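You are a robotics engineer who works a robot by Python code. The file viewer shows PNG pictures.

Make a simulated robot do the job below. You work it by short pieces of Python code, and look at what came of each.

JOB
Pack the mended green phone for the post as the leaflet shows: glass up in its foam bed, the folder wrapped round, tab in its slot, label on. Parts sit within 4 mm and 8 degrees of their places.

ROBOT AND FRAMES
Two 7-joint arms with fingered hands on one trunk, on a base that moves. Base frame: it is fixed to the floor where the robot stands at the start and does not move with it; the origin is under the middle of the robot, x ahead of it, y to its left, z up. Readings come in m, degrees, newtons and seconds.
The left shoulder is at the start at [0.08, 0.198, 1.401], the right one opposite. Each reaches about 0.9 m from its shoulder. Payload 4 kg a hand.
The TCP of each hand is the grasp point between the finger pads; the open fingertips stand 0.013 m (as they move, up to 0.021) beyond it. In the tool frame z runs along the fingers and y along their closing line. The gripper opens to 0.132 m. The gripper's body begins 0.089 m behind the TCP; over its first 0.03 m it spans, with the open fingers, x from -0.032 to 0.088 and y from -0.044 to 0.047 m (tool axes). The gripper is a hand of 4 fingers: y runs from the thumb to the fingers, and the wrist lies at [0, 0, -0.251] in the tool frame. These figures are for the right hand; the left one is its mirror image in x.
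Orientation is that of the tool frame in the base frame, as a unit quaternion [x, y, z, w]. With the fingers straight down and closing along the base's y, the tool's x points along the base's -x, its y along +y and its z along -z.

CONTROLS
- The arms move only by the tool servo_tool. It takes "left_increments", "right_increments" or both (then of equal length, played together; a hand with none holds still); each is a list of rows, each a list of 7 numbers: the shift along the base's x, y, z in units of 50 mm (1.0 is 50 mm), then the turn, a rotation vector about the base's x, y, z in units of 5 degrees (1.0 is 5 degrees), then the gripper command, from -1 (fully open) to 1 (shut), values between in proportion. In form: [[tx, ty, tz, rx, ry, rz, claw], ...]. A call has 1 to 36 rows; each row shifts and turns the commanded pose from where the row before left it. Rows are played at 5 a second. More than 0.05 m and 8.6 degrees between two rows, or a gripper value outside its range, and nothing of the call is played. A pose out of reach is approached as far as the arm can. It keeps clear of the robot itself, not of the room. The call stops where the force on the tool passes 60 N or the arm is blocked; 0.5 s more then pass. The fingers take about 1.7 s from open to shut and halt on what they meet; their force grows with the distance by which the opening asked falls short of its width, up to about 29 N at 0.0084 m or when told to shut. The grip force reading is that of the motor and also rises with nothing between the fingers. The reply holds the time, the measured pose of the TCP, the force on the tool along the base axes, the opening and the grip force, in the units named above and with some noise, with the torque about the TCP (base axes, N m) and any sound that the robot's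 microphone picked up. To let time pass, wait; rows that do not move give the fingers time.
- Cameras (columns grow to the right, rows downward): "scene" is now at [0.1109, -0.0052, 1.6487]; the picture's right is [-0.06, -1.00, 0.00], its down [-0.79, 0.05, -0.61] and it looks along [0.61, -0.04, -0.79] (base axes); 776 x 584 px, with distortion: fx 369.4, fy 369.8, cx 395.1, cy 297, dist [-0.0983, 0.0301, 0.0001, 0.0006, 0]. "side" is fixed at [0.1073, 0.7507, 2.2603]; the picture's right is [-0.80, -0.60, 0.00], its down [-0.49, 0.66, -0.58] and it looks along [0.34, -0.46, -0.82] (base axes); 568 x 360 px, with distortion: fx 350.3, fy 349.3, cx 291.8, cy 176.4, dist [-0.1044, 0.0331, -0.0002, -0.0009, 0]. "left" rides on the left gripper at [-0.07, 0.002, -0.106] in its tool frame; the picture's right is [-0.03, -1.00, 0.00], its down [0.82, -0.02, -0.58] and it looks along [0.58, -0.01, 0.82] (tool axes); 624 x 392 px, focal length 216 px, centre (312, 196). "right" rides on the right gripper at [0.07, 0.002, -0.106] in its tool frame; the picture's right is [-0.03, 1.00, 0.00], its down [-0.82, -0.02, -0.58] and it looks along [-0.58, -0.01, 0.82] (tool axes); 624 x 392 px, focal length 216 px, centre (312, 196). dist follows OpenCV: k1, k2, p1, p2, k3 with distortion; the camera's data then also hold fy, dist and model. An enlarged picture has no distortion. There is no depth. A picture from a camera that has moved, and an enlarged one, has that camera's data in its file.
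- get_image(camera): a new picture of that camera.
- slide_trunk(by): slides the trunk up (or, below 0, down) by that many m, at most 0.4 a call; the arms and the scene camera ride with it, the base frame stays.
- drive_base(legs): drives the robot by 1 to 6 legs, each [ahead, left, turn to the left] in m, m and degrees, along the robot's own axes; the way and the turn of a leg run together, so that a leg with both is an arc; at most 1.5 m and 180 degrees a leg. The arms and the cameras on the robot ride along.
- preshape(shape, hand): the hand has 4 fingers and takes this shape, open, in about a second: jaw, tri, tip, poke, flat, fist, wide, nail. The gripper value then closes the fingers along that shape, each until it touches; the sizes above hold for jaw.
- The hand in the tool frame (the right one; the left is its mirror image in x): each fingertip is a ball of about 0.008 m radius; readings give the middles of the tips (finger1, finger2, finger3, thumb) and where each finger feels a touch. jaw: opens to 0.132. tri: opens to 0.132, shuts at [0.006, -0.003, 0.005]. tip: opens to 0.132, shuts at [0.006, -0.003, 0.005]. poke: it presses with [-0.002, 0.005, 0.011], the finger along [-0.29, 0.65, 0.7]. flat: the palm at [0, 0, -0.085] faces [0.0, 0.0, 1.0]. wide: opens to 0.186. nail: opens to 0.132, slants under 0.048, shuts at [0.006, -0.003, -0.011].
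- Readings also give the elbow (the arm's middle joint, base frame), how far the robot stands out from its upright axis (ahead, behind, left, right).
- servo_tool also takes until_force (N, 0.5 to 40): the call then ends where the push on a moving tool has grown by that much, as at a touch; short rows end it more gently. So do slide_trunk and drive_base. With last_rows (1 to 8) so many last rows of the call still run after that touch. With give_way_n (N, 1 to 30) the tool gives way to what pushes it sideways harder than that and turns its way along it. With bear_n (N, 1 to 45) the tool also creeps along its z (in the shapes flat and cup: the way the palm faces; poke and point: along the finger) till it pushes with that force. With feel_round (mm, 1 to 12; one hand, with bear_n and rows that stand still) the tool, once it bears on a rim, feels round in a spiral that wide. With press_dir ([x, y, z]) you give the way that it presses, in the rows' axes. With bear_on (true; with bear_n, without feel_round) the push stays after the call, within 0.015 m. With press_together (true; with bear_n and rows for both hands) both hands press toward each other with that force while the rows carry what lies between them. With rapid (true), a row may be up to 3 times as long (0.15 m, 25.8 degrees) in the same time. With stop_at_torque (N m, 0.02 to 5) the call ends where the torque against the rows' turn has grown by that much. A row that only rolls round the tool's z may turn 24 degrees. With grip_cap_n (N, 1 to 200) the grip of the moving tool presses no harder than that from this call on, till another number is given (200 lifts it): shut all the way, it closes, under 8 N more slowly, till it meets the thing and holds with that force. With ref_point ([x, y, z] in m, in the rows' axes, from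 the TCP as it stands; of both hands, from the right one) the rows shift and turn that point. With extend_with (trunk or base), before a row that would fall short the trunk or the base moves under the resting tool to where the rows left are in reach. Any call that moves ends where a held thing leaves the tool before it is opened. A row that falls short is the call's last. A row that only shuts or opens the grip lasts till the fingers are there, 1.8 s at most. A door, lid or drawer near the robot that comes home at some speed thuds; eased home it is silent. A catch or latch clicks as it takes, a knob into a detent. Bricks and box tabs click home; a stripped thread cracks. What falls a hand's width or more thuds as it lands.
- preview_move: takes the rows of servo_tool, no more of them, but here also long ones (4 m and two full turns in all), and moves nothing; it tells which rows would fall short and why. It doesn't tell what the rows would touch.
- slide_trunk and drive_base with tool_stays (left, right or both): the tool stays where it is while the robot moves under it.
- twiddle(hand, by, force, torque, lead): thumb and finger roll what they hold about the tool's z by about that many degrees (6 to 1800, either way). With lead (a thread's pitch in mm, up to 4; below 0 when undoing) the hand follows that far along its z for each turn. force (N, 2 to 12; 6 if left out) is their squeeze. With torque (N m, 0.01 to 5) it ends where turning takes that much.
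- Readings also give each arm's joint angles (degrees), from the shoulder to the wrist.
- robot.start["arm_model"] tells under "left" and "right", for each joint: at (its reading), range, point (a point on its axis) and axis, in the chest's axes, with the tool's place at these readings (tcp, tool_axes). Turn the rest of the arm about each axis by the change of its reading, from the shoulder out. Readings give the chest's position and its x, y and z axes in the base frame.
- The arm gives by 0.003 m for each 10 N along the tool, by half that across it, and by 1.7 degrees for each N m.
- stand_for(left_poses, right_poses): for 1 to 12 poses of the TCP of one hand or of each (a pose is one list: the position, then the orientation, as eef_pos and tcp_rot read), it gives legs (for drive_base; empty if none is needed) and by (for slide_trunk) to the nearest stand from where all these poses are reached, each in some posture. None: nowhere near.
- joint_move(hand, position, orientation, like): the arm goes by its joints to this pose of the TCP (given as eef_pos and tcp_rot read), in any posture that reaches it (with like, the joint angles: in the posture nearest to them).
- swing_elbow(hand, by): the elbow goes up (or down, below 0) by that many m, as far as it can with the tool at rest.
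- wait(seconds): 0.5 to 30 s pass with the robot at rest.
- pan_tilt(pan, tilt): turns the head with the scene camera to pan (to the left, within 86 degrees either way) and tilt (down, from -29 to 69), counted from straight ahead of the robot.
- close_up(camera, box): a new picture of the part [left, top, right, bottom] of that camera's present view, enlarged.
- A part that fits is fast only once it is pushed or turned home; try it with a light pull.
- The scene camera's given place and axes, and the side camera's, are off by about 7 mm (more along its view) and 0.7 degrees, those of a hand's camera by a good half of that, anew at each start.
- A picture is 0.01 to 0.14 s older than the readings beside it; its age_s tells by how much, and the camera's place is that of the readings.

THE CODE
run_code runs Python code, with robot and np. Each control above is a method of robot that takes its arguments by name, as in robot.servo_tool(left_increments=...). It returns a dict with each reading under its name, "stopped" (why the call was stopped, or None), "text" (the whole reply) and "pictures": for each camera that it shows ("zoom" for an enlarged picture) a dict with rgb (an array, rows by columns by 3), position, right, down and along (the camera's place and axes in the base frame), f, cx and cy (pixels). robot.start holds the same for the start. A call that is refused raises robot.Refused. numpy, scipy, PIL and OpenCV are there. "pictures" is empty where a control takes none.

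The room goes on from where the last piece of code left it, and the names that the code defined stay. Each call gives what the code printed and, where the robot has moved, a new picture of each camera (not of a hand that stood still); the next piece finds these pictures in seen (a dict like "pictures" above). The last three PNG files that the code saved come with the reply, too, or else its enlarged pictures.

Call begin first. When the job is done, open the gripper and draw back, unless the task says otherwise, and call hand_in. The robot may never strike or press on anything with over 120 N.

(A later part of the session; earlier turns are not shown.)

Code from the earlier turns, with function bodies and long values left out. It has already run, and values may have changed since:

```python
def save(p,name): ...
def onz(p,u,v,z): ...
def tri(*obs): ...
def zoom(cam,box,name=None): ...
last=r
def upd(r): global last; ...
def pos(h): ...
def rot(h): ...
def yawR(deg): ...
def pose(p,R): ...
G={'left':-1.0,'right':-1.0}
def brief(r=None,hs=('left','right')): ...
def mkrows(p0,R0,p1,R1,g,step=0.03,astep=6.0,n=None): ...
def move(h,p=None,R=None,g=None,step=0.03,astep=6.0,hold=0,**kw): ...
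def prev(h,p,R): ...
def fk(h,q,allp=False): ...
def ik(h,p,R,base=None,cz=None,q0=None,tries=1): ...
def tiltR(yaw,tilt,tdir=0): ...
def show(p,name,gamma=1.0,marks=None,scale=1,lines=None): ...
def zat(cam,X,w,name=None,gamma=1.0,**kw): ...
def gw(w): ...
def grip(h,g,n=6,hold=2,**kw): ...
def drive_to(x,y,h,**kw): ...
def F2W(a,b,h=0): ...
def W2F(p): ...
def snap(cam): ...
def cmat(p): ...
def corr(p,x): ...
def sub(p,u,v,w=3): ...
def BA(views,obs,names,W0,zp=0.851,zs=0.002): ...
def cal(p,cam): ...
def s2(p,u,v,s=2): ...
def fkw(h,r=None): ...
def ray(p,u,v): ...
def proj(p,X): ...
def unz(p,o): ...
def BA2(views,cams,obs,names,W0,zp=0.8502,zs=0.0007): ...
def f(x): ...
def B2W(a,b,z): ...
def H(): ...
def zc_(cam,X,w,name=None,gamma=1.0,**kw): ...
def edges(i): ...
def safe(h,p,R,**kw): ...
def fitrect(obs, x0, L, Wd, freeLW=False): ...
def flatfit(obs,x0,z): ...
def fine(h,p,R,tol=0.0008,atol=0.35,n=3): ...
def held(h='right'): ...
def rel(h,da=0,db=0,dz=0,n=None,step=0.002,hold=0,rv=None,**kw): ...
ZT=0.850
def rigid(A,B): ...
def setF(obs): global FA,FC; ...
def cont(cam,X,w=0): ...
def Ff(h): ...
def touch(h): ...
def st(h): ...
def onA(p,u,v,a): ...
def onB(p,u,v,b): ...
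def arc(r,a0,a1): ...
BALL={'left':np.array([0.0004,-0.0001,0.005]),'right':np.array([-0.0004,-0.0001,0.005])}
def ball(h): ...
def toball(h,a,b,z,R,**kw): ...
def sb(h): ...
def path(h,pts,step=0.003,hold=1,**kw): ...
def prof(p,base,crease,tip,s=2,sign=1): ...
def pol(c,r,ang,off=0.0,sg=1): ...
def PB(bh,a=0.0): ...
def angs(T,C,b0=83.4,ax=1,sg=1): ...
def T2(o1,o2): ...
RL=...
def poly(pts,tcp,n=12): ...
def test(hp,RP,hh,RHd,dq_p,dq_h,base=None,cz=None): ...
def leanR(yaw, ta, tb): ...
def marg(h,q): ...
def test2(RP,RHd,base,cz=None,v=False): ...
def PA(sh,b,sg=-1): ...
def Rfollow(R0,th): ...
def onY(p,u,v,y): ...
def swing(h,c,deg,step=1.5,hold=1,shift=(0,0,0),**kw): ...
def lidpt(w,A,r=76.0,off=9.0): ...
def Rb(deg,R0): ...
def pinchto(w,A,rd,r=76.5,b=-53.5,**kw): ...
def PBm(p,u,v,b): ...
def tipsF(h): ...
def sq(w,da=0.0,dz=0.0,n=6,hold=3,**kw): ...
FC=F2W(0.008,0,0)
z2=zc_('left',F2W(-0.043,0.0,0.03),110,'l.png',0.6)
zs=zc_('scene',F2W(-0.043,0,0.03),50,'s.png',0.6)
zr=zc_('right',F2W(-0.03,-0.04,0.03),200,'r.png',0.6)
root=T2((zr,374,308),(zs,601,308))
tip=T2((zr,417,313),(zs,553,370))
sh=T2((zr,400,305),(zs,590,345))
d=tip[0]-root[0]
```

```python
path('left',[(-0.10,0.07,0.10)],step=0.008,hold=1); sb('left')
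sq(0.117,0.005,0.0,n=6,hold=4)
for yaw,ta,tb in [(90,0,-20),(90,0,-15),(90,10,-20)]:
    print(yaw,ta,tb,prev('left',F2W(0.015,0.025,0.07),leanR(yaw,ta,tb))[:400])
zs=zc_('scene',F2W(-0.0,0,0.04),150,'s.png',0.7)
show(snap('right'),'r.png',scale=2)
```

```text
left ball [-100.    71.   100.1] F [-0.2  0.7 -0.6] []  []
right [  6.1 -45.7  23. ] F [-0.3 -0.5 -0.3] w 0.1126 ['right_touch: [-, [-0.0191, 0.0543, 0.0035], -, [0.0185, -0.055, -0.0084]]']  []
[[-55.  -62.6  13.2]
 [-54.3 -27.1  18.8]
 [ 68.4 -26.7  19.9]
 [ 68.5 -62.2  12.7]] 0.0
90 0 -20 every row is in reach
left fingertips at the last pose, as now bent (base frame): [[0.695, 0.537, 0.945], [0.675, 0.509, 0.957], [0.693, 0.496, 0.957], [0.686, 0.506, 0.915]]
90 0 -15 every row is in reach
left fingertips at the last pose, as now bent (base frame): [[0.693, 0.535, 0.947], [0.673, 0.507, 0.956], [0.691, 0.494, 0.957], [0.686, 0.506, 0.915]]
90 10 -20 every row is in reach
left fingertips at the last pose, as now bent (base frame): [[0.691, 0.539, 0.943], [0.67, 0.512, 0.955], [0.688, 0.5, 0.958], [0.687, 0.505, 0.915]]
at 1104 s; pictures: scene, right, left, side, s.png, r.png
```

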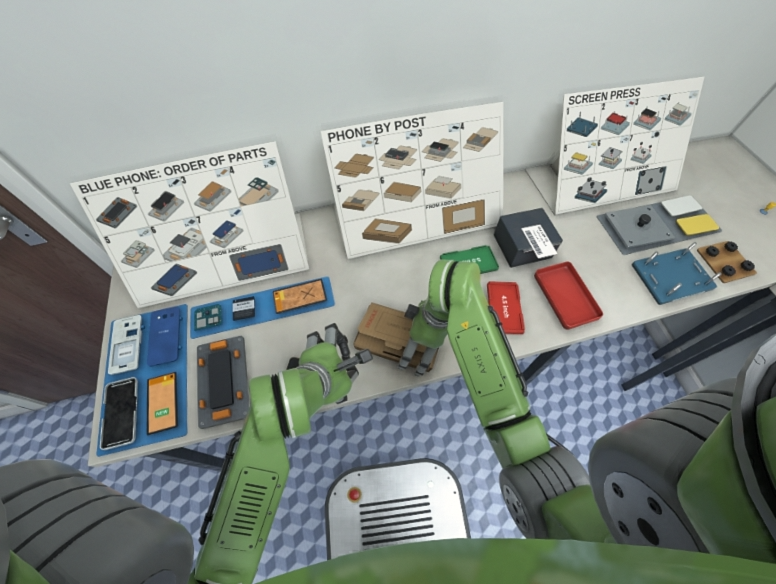

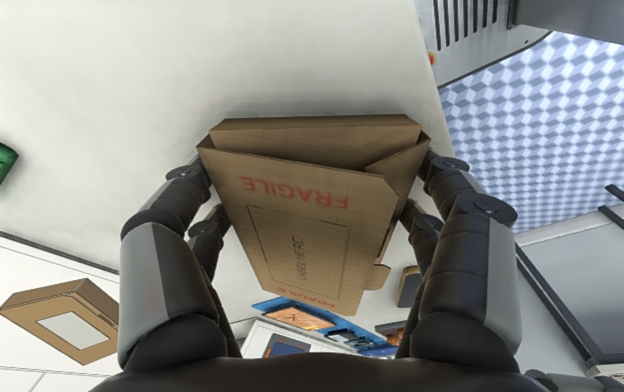

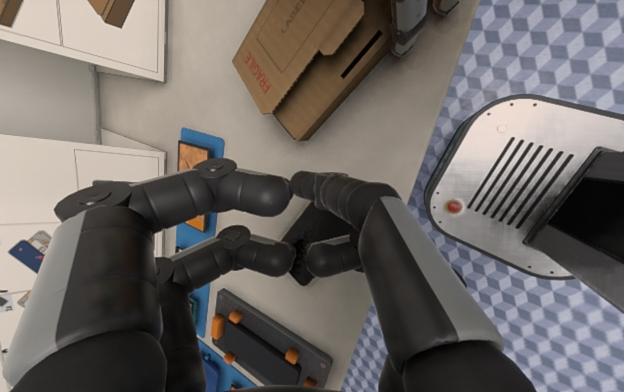

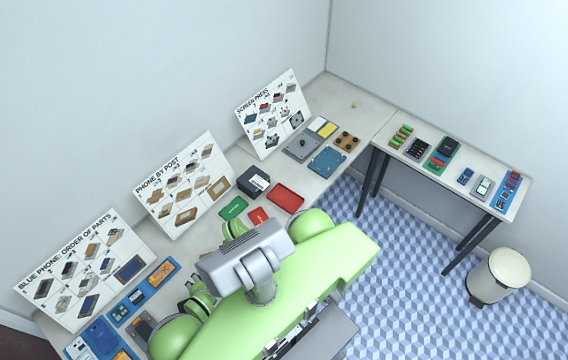

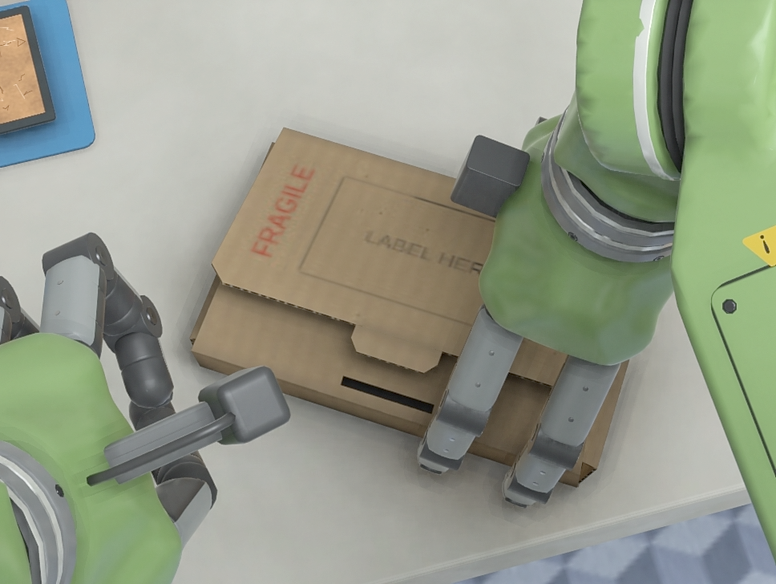

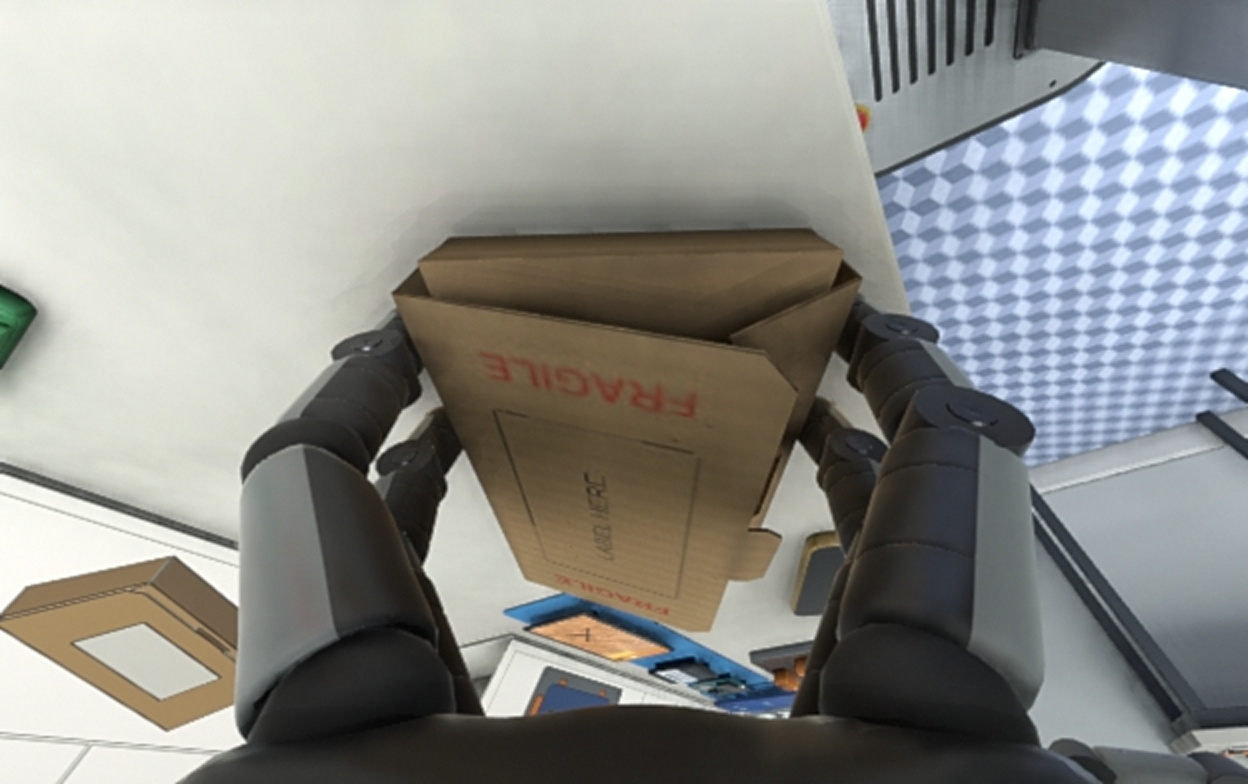

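```python
zr=zc_('right',F2W(-0.03,-0.02,0.05),200,'r.png',0.6)
zs=zc_('scene',F2W(-0.035,0,0.045),50,'s.png',0.6)
safe('left',F2W(-0.05,0.13,0.16),leanR(-50,10,-10),step=0.02,astep=6)
RL=leanR(90,0,-20)
safe('left',F2W(-0.03,0.13,0.16),leanR(20,0,-15),step=0.02,astep=8)
safe('left',F2W(0.0,0.11,0.15),RL,step=0.02,astep=8,hold=1)
upd(robot.preshape(shape='jaw',hand='left')); G['left']=-1
grip('left',gw(0.100),n=3,hold=3); st('left'); print(tipsF('left'),last['left_joint angles'])
show(snap('left'),'l.png',scale=2)
```

```text
NOT MOVED: left hand would fall short: row 1, 2, 3, 4 (row 1: joint 7 at its end (1 is at the shoulder); short by 0.008 m and 2.0 degrees; another posture of the arm reaches the last pose; with extend_with the robot looks for a place from which the rows are in reach)
Traceback (most recent call last):
  File "code206", line 3, in <module>
    safe('left',F2W(-0.05,0.13,0.16),leanR(-50,10,-10),step=0.02,astep=6)
    ~~~~^^^^^^^^^^^^^^^^^^^^^^^^^^^^^^^^^^^^^^^^^^^^^^^^^^^^^^^^^^^^^^^^^
  File "code45", line 5, in safe
    print('NOT MOVED:',t.split('\n')[0]); raise RuntimeError('reach')
                                          ^^^^^^^^^^^^^^^^^^^^^^^^^^^
RuntimeError: reach
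at 1104 s; pictures: scene, side, r.png, s.png
```

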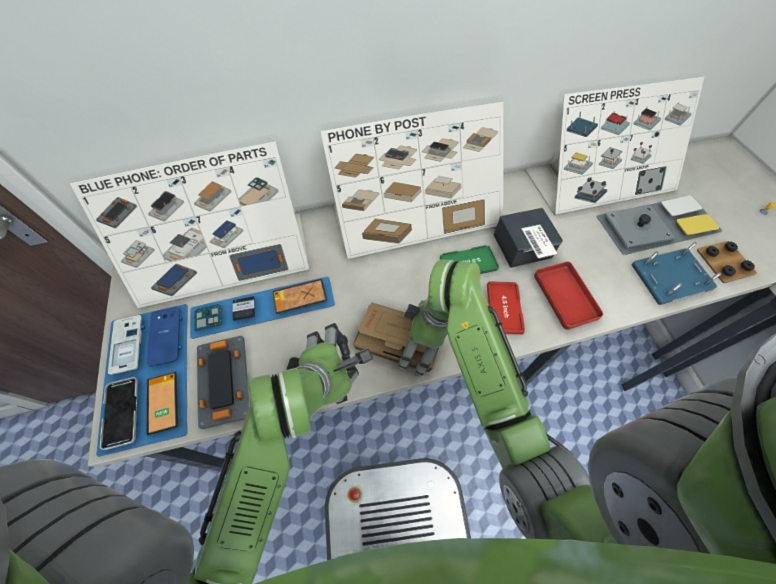

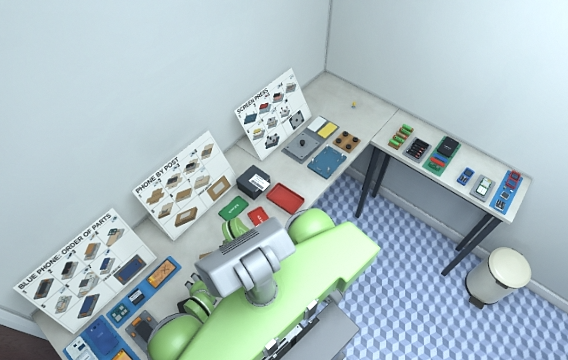

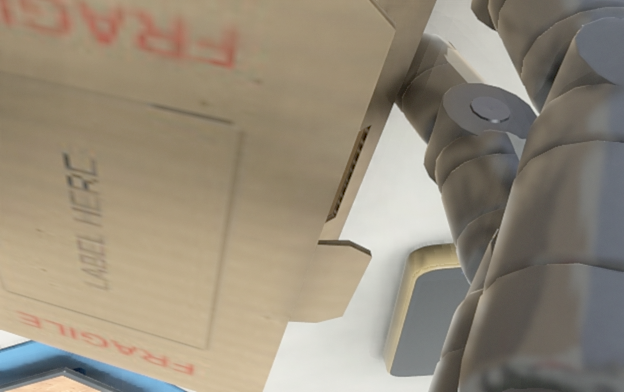

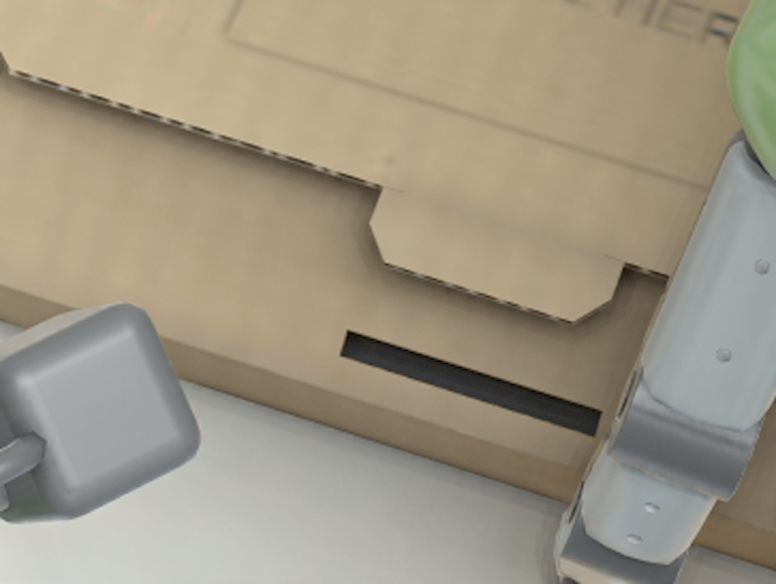

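```python
print('root R',T2((zr,318,243),(zs,624,262)),'tip R',T2((zr,371,255),(zs,573,321)))
print('root L',T2((zr,289,321),(zs,382,187)),'tip L',T2((zr,342,317),(zs,385,263)))
print('slot front R',T2((zr,370,126),(zs,596,436)),'front L',T2((zr,334,219),(zs,341,356)))
RL=leanR(90,0,-20)
safe('left',F2W(-0.08,0.11,0.14),leanR(-10,25,-5),step=0.02,astep=7)
safe('left',F2W(-0.04,0.13,0.16),leanR(40,10,-15),step=0.02,astep=7)
safe('left',F2W(0.0,0.11,0.15),RL,step=0.02,astep=7,hold=1)
upd(robot.preshape(shape='jaw',hand='left')); G['left']=-1
grip('left',gw(0.100),n=3,hold=3); st('left'); print(tipsF('left'),last['left_joint angles']); st('right')
show(snap('left'),'l.png',scale=2)
```

```text
root R (array([-28.1, -19.9,  56.2]), [0.0002, 0.0002]) tip R (array([-38.8, -15.8,  56.6]), [0.0, 0.0])
root L (array([-28. ,  16.2,  56.2]), [0.0001, 0.0001]) tip L (array([-38.9,  12. ,  57. ]), [0.0001, 0.0001])
slot front R (array([-44.3, -21.2,  30.6]), [0.0002, 0.0002]) front L (array([-44.2,  17.5,  30.4]), [0.0003, 0.0003])
left [ -0.2 110.1 150. ] F [-0.7  0.3 -0.1] w 0.0989 []  []
[[-58.3 126.1 139.1]
 [-57.   91.8 152. ]
 [ 57.8  91.3 151.6]
 [ 57.7 125.6 139.9]] [-9.4, -10.3, 66.9, 55.9, 132.0, 158.3, -76.5]
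right [  6.5 -45.9  23.5] F [ 0.  -0.2 -0.5] w 0.114 ['right_touch: [-, [-0.0183, 0.0539, 0.0032], -, [0.0184, -0.0543, -0.0076]]']  []
at 1114 s; pictures: scene, left, side, l.png
```

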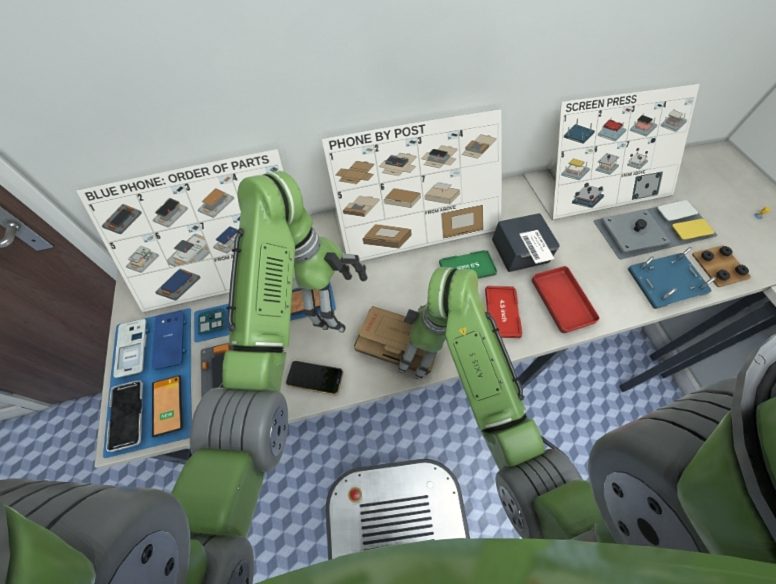

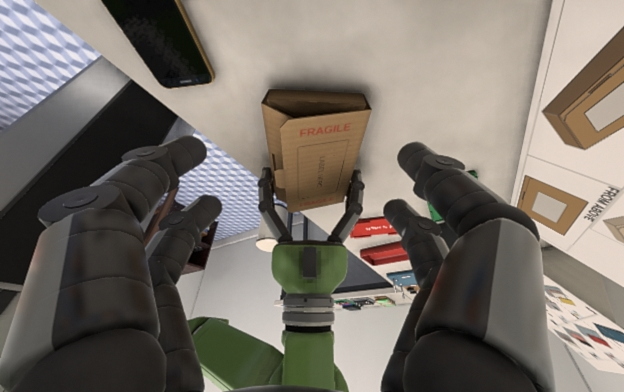

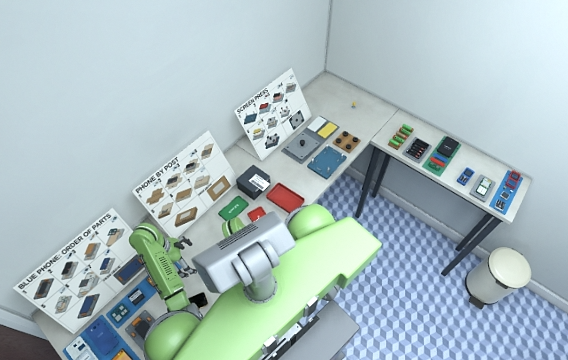

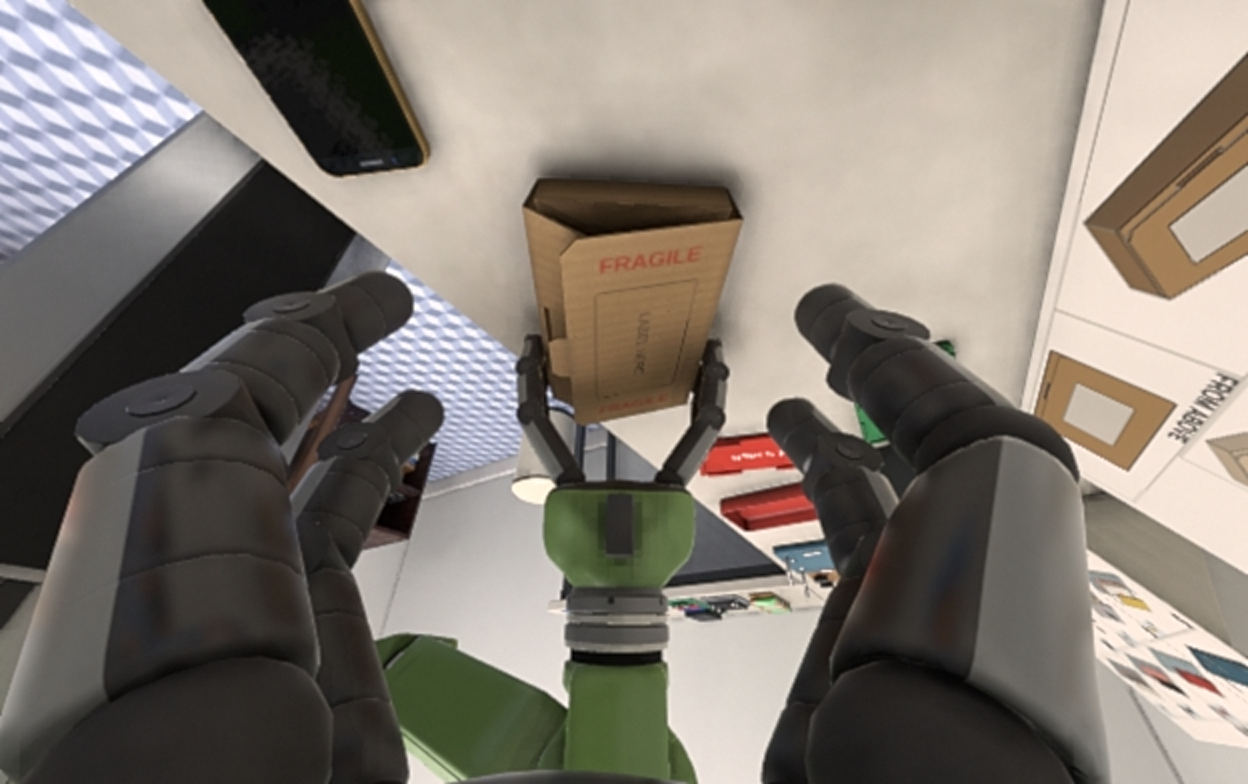

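```python
TL=np.array(last['left_fingertips'][1]); print(TL)
RL=leanR(90,15,-18)
def tipto(a,b,h,R=None,**kw):
    R=RL if R is None else R
    return safe('left',F2W(a/1000,b/1000,h/1000)-R.apply(TL),R,**kw)
tipto(-60,50,110,step=0.015,astep=5)
tipto(-58,8,80,step=0.008,hold=1,until_force=3); st('left'); st('right')
tipto(-53,3,60,step=0.004,hold=3,until_force=3); st('left'); print(tipsF('left'))
z2=zc_('left',F2W(-0.04,0.0,0.055),200,'l.png',0.6)
zr=zc_('right',F2W(-0.04,0.0,0.055),150,'r.png',0.6)
```

```text
[0.018  0.0568 0.0042]
left [-3.5 27.5 93. ] F [-0.4  0.2 -0.5] w 0.0991 []  []
right [  6.5 -45.9  23.3] F [-0.4  0.4 -0.5] w 0.1124 ['right_touch: [-, [-0.0184, 0.054, 0.0031], -, [0.0178, -0.0559, -0.0077]]']  []
left [ 1.3 24.4 71.9] F [-0.4  0.4  0.8] w 0.0991 []  []
[[-53.1  38.3  47.5]
 [-53.2   3.6  59.4]
 [ 58.1   8.1  87.2]
 [ 59.1  42.8  76.7]]
at 1120 s; pictures: scene, left, side, l.png, r.png
```

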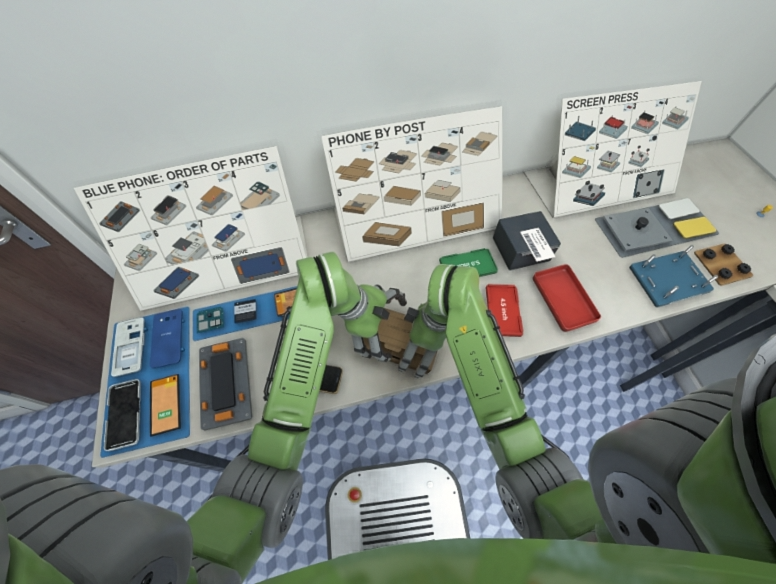

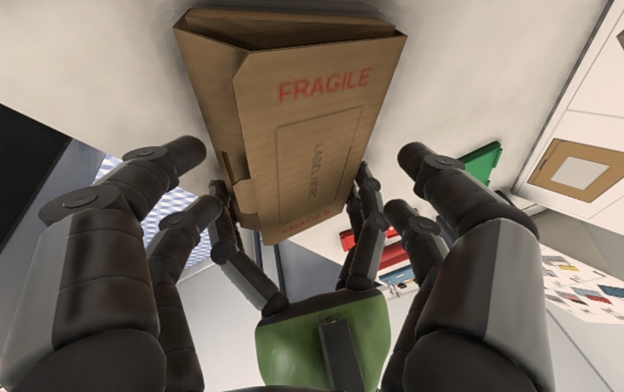

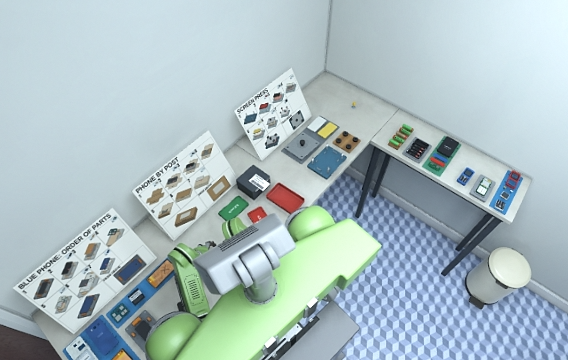

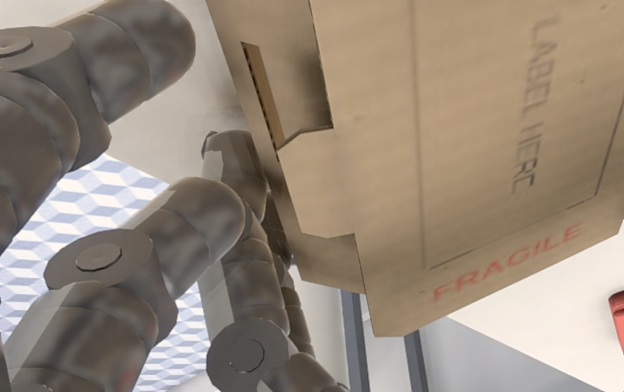

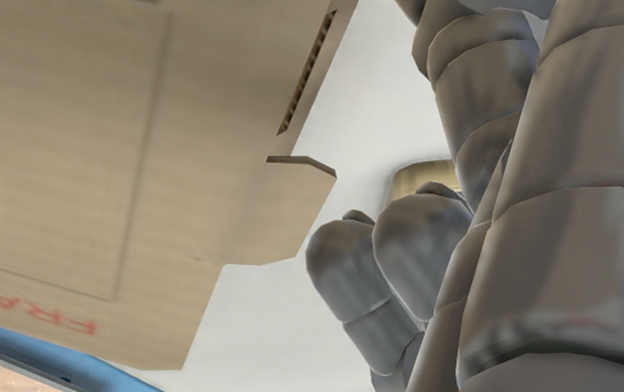

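```python
print('ball',T2((z2,207,215),(zr,417,237)))
print('tip L',T2((z2,277,151),(zr,294,257)),'tip R',T2((z2,299,230),(zr,337,177)))
print('root L',T2((z2,332,128),(zr,224,264)),'root R',T2((z2,354,233),(zr,268,161)))
```

```text
ball (array([-53. ,   2.1,  57.6]), [0.0007, 0.0007])
tip L (array([-37.1,  15.5,  55.2]), [0.0009, 0.0009]) tip R (array([-38.2, -12.2,  54.8]), [0.0008, 0.0008])
root L (array([-26.2,  19.5,  54.7]), [0.0007, 0.0007]) root R (array([-27.1, -17.1,  54.6]), [0.0011, 0.0011])
at 1120 s; pictures: none, as the robot has not moved
```

```python
def ltip(): return W2F(pos('left')+rot('left').apply(TL))*1000
def lpath(pts,step=0.0012,hold=2,**kw):
    p=ltip()
    for q in pts:
        d=(np.array(q,float)-p)/1000; p=np.array(q,float)
        r=rel('left',*d,step=step,hold=hold if q is pts[-1] else 0,**kw)
        if r['stopped']: break
    print(ltip().round(1),Ff('left'),touch('left'),last['stopped'] or '',[l for l in last['text'].split('\n') if 'sound' in l or 'click' in l])
lpath([(-46,3,58.4),(-41.5,3,57.2)],until_force=9); st('right')
z2=zc_('left',F2W(-0.035,0.0,0.055),200,'l.png',0.6)
zr=zc_('right',F2W(-0.035,0.0,0.055),150,'r.png',0.6)
```

```text
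[-40.6   2.3  56.6] [-0.4 -0.3 -0.5] ['left_touch: [-, [0.0174, 0.0541, 0.0092], -, -]']  []
right [  6.5 -46.   23.4] F [ 0.2 -0.5  0.7] w 0.1137 ['right_touch: [-, [-0.018, 0.0543, 0.0032], [-0.0192, -0.057, -0.0007], -]']  []
at 1124 s; pictures: scene, left, side, l.png, r.png
```

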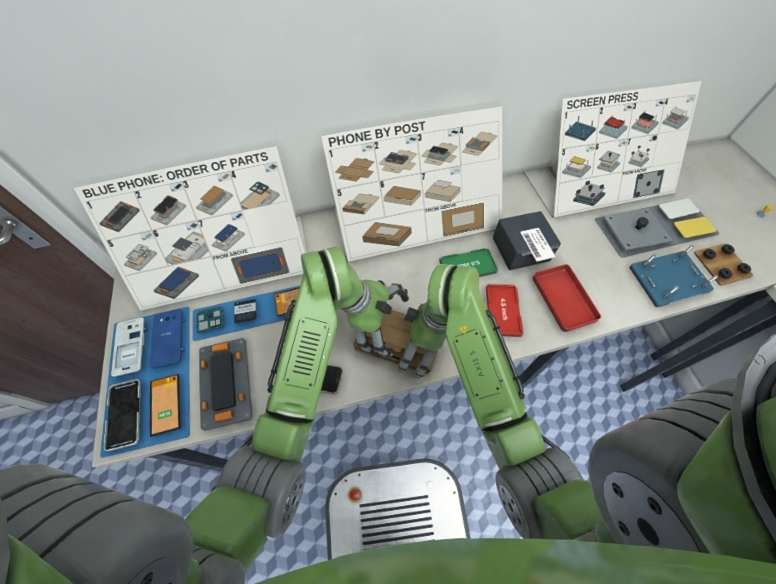

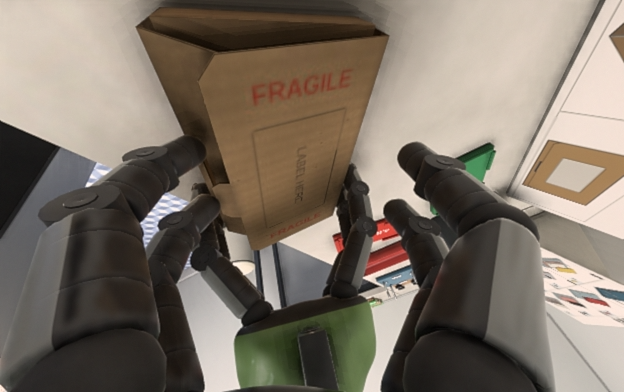

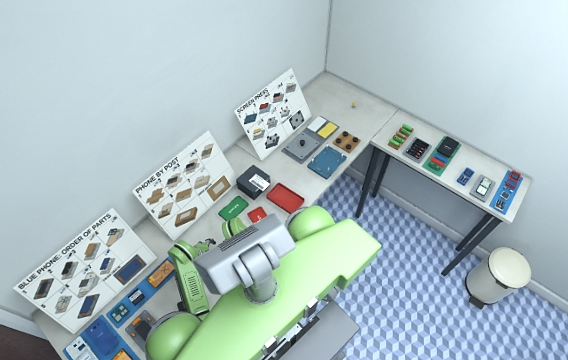

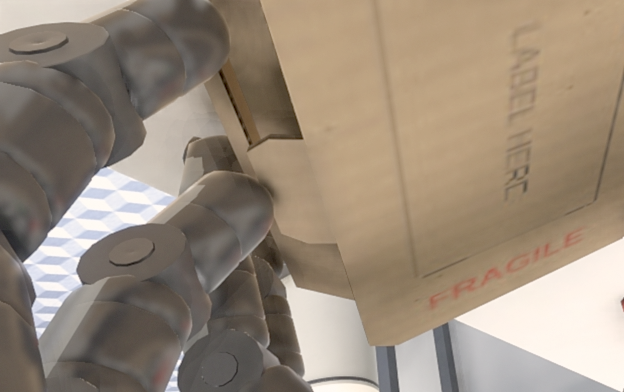

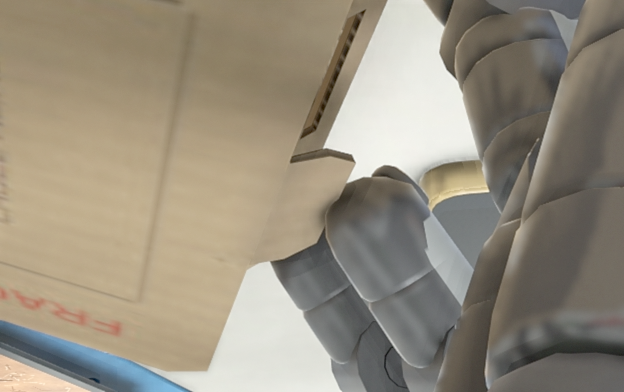

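```python
tl=T2((z2,246,150),(zr,318,243)); tr=T2((z2,281,232),(zr,355,162)); rl=T2((z2,303,138),(zr,248,267)); rr=T2((z2,337,244),(zr,290,163))
print('tip L',tl,'tip R',tr,'root L',rl,'root R',rr)
print('ball',T2((z2,234,211),(zr,372,222)),tipsF('left')[1],last['left_fingertips'][1])
d=tr[0]-rr[0]; print(np.degrees(np.arctan2(d[2],d[0]))%360)
```

```text
tip L (array([-36.4,  14. ,  53.2]), [0.0008, 0.0008]) tip R (array([-36.8, -14. ,  53.2]), [0.0005, 0.0005]) root L (array([-25.2,  18. ,  55.5]), [0.0005, 0.0005]) root R (array([-26. , -18.7,  55.5]), [0.0006, 0.0006])
ball (array([-42.,   0.,  56.]), [0.0002, 0.0002]) [-43.3   2.3  55. ] [0.0176, 0.0598, 0.005]
192.02227668618352
at 1124 s; pictures: none, as the robot has not moved
```

```python
lpath([(-35.5,3,55.0)],until_force=9,hold=4); st('right'); print(tipsF('left')[1],last['left_fingertips'][1])
z2=zc_('left',F2W(-0.035,0.0,0.055),200,'l.png',0.6)
zr=zc_('right',F2W(-0.035,0.0,0.055),150,'r.png',0.6)
```

```text
[-37.3   3.8  57.6] [-1.1  0.2  0.6] ['left_touch: [-, [0.0171, 0.0532, 0.0103], -, -]']  []
right [  7.  -46.   23.5] F [ 1.4  1.3 -0.4] w 0.1126 ['right_touch: [[0.0181, 0.0554, -0.0015], [-0.0184, 0.0541, 0.003], [-0.0192, -0.0561, 0.0003], [0.019, -0.0549, -0.008]]']  []
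[-38.3   3.6  56.7] [0.0179, 0.058, 0.0048]
at 1126 s; pictures: scene, left, side, l.png, r.png
```

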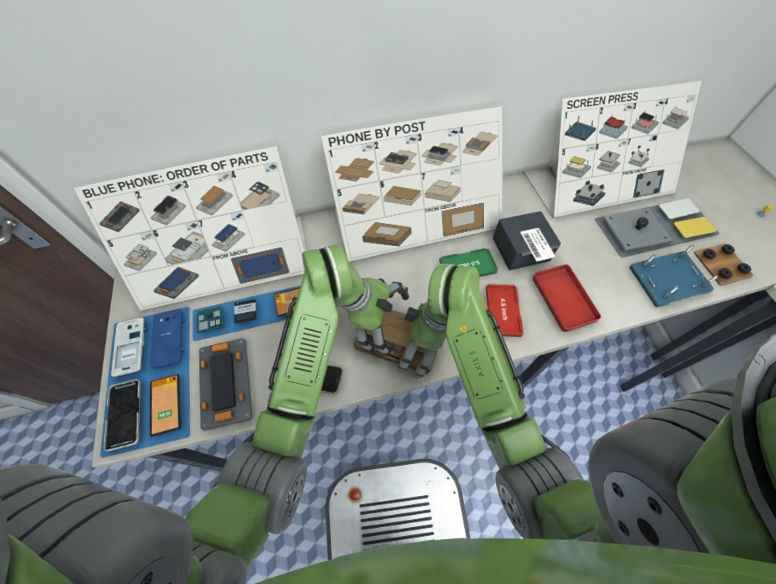

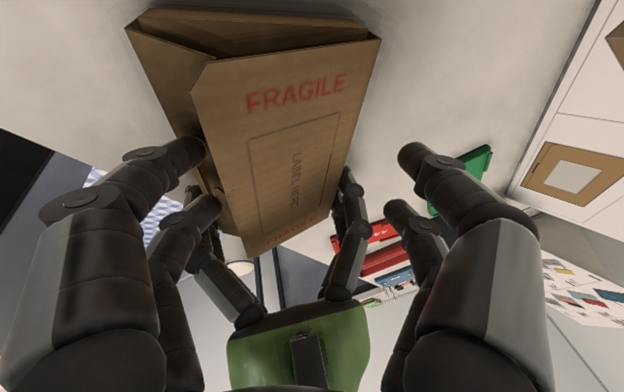

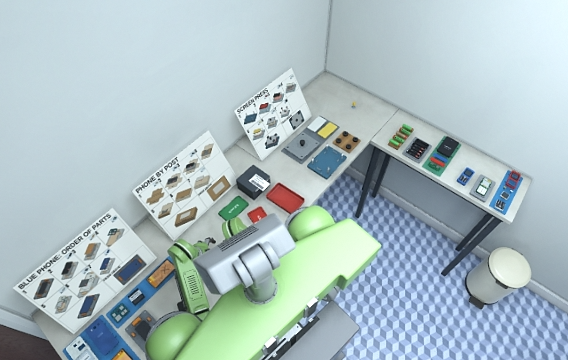

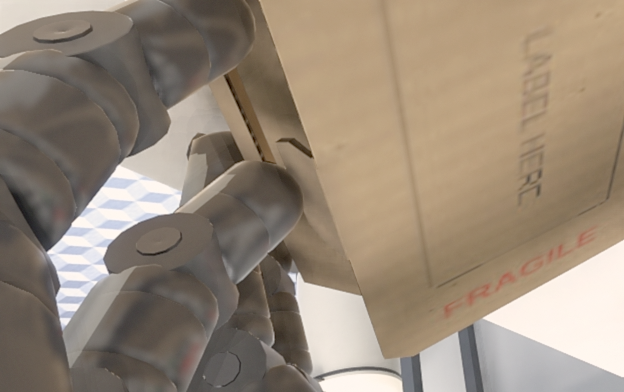

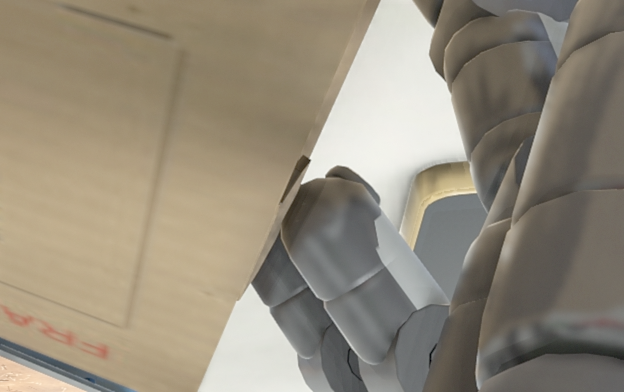

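```python
rr=T2((z2,347,254),(zr,281,201)); print('root R',rr,'tip R',onB(zr,310,161,rr[0][1]/1000+0.0037)*1000)
lpath([(-32.5,3,53.5)],until_force=9,hold=4); st('right'); print(tipsF('left')[1],last['left_fingertips'][1])
z2=zc_('left',F2W(-0.03,0.0,0.055),160,'l.png',0.6)
zr=zc_('right',F2W(-0.03,0.0,0.055),150,'r.png',0.6)
zs=zc_('scene',F2W(-0.03,0,0.05),50,'s.png',0.6)
```

```text
root R (array([-24. , -16.4,  60. ]), [0.0009, 0.0009]) tip R [-31.1853 -12.7     52.6084]
[-31.2   3.1  53. ] [-2.   1.1  1.4] ['left_touch: [[-0.0227, 0.0617, 0.014], [0.0176, 0.0521, 0.0086], -, -]']  []
right [  6.9 -46.1  23.6] F [ 1.3  0.7 -1. ] w 0.1127 ['right_touch: [-, -, [-0.019, -0.0559, -0.0003], -]']  []
[-32.2   2.9  52.2] [0.0179, 0.058, 0.0048]
at 1129 s; pictures: scene, left, side, l.png, r.png, s.png
```

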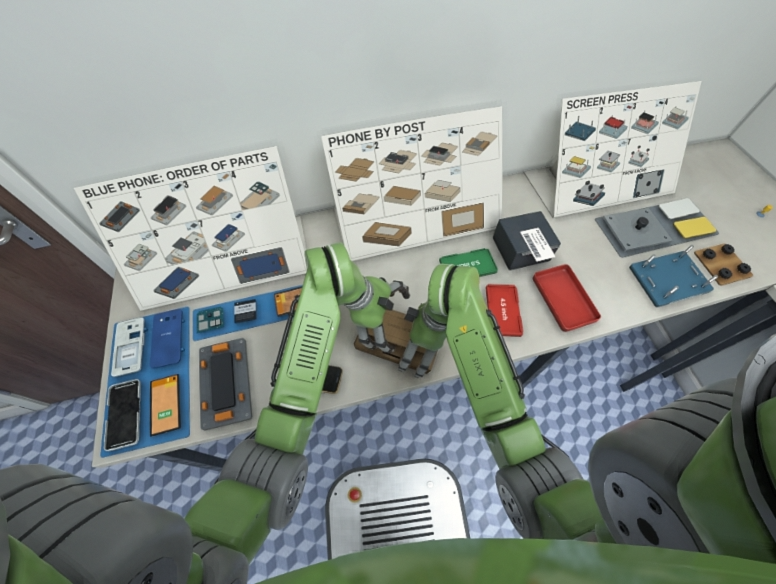

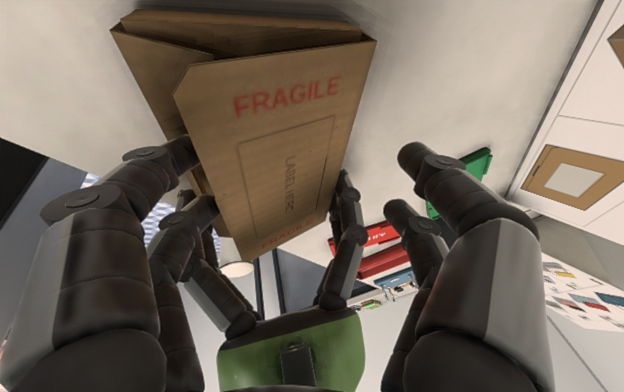

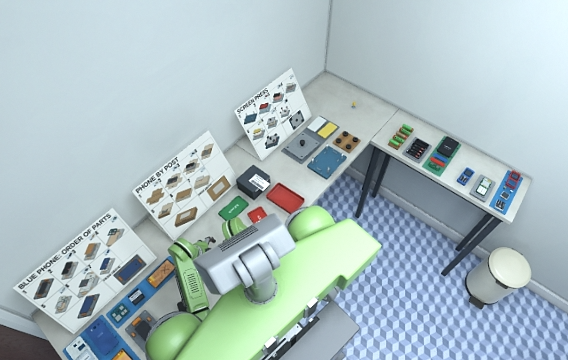

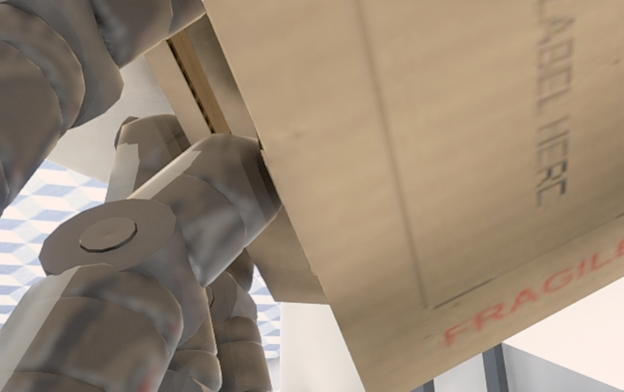

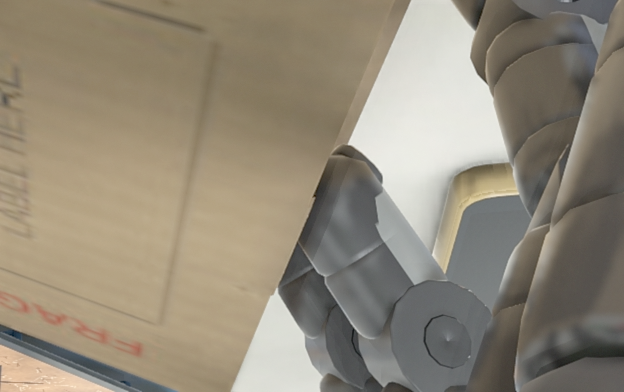

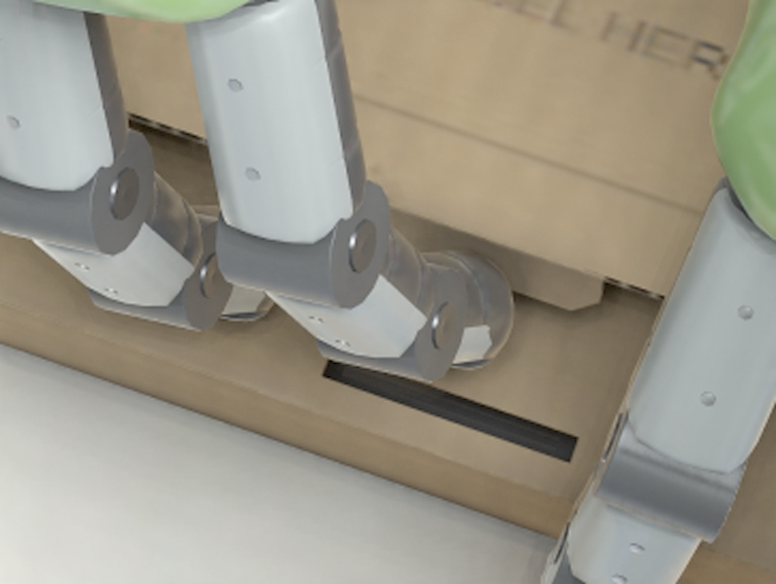

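```python
def tabfit(pic,uvroot,uvtip,h0,side=-1):
    X=onz(pic,*uvroot,ZT+h0/1000); r=W2F(X)*1000
    best=[]
    for t in np.arange(170,310,1.0):
        T=r+np.array([10.9*np.cos(np.radians(t)),-side*3.6,10.9*np.sin(np.radians(t))])
        uv=proj(pic,np.array([F2W(*(T/1000))]))[0]; best.append((np.linalg.norm(uv-np.array(uvtip)),t,T.round(1)))
    best.sort(key=lambda x:x[0]); print('root',r.round(1),best[0]); return r,best[0]
tabfit(zs,(606,277),(572,311),60)
```

```text
root [-24.5 -18.5  60. ] (np.float64(4.165091277652577), np.float64(257.0), array([-26.9, -14.9,  49.4]))
at 1129 s; pictures: none, as the robot has not moved
```

```python
rel('left',0.0018,0,-0.0005,step=0.0006,hold=4); print(ltip().round(1),tipsF('left')[1],Ff('left'))
zs0=zc_('scene',F2W(-0.03,0,0.05),50,'s0.png',0.6)
lpath([(-38,3,54.5),(-52,5,60)],step=0.002,hold=3)
z2=zc_('left',F2W(-0.03,0.0,0.055),160,'l.png',0.6)
zr=zc_('right',F2W(-0.03,0.0,0.055),150)
zs=zc_('scene',F2W(-0.03,0,0.05),50,'s.png',0.6)
```

```text
[-29.7   2.4  53. ] [-30.7   2.3  52.2] [-1.7  0.3  0.7]
[-51.3   5.   59.3] [-0.1 -0.8 -0.7] []  []
at 1134 s; pictures: scene, left, side, s0.png, l.png, s.png
```

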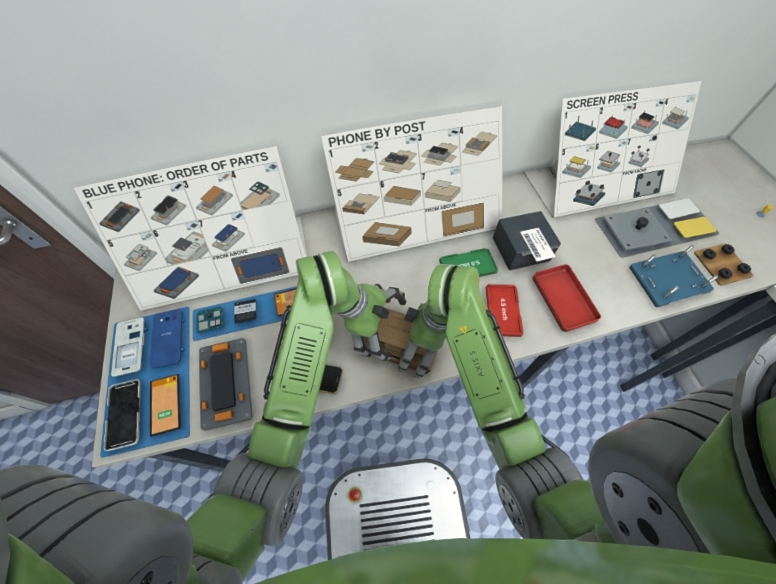

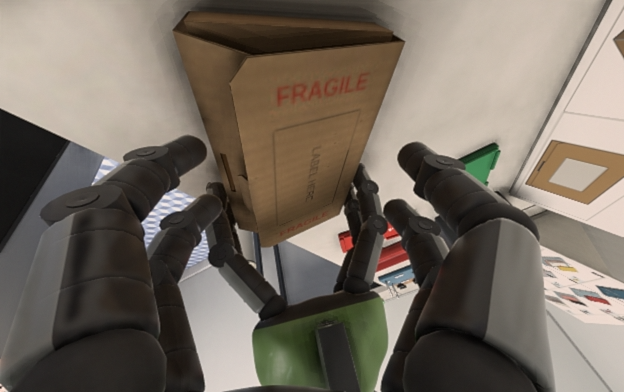

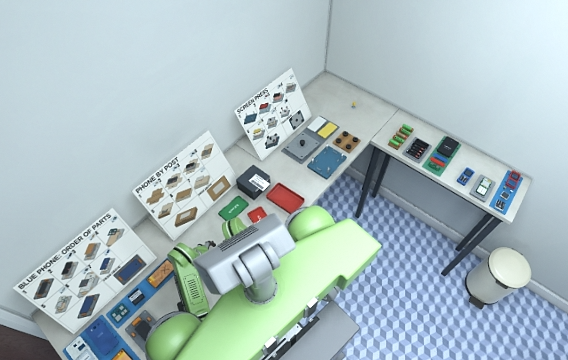

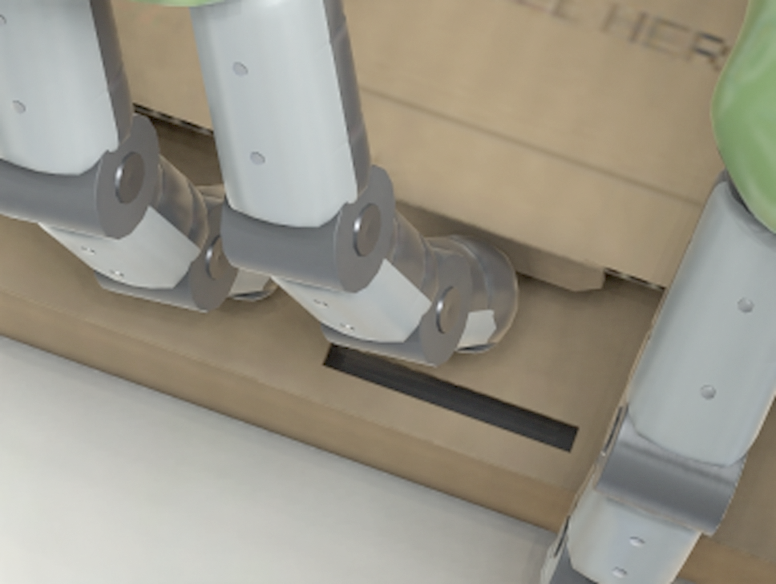

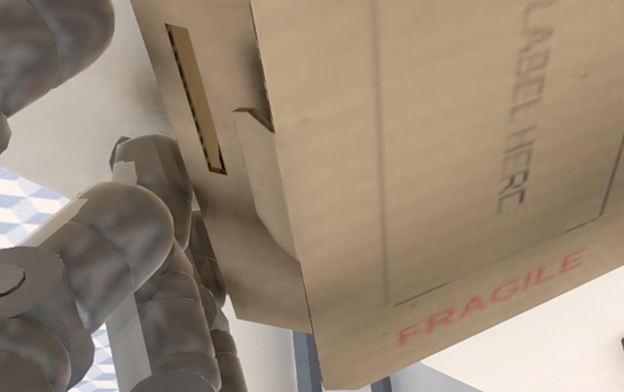

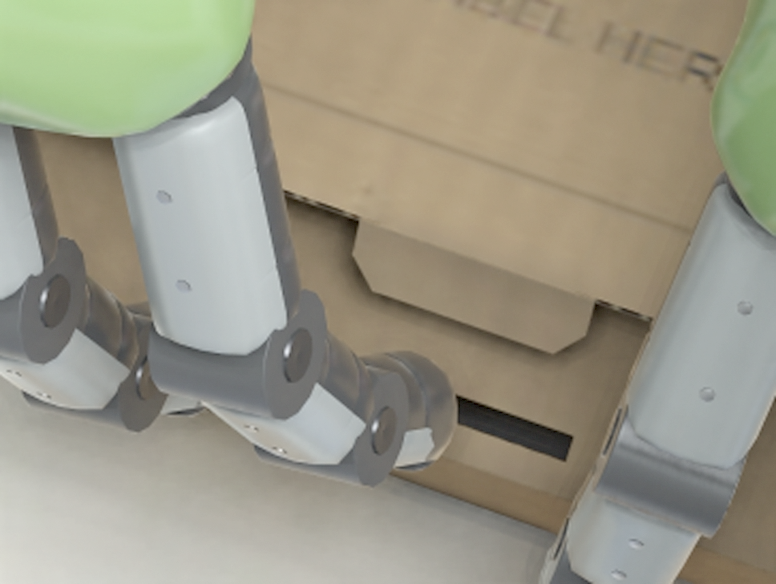

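```python
tabfit(zs0,(607,268),(573,292),60.5)
def tabang(pa,pb,rl,tl,rr,tr):
    RLx=T2((pa,*rl[0]),(pb,*rl[1])); TLx=T2((pa,*tl[0]),(pb,*tl[1])); RRx=T2((pa,*rr[0]),(pb,*rr[1])); TRx=T2((pa,*tr[0]),(pb,*tr[1]))
    print(RLx,TLx,RRx,TRx,sep='\n')
    for r,t in((RLx,TLx),(RRx,TRx)):
        d=t[0]-r[0]; print('abs %.0f len %.1f'%(np.degrees(np.arctan2(d[2],d[0]))%360,np.hypot(d[0],d[2])))
tabang(z2,zs,[(274,132),(360,218)],[(234,111),(371,292)],[(299,264),(595,301)],[(258,215),(554,354)])
```

```text
root [-24.3 -18.6  60.5] (np.float64(7.6005608072664925), np.float64(266.0), array([-25.1, -15. ,  49.6]))
(array([-26.4,  18.2,  55.7]), [0.0003, 0.0003])
(array([-32.9,  14.3,  46.4]), [0.0, 0.0])
(array([-27.8, -18. ,  56.2]), [0.0, 0.0])
(array([-33.9, -13.8,  46.8]), [0.0001, 0.0001])
abs 235 len 11.3
abs 237 len 11.2
at 1134 s; pictures: none, as the robot has not moved
```

```python
lpath([(-43,3,54.5),(-35,3,53.3),(-29.7,3,53.0)],step=0.0015,until_force=9,hold=2); print(tipsF('left')[1])
rel('left',0.003,0,0.0,step=0.0006,hold=4); print(ltip().round(1),tipsF('left')[1],Ff('left'),touch('left')); st('right')
zs0=zc_('scene',F2W(-0.03,0,0.05),50,'s0.png',0.6)
z2=zc_('left',F2W(-0.03,0.0,0.055),160,'l.png',0.6)
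```

```text
[-32.   2.  54.] [-1.8  0.4  0.7] ['left_touch: [[-0.023, 0.0619, 0.013], [0.018, 0.0531, 0.0083], -, -]']  []
[-33.8   2.   52.6]
[-27.6   2.4  53.2] [-29.5   2.3  51.9] [-3.7  0.4  1.4] ['left_touch: [[-0.023, 0.061, 0.0146], [0.0188, 0.0533, 0.0068], -, -]']
right [  6.6 -46.8  23.9] F [ 3.4 -1.  -0.4] w 0.1123 ['right_touch: [-, -, [-0.0194, -0.0569, -0.0015], [0.018, -0.0552, -0.0067]]']  []
at 1143 s; pictures: scene, left, side, s0.png, l.png
```

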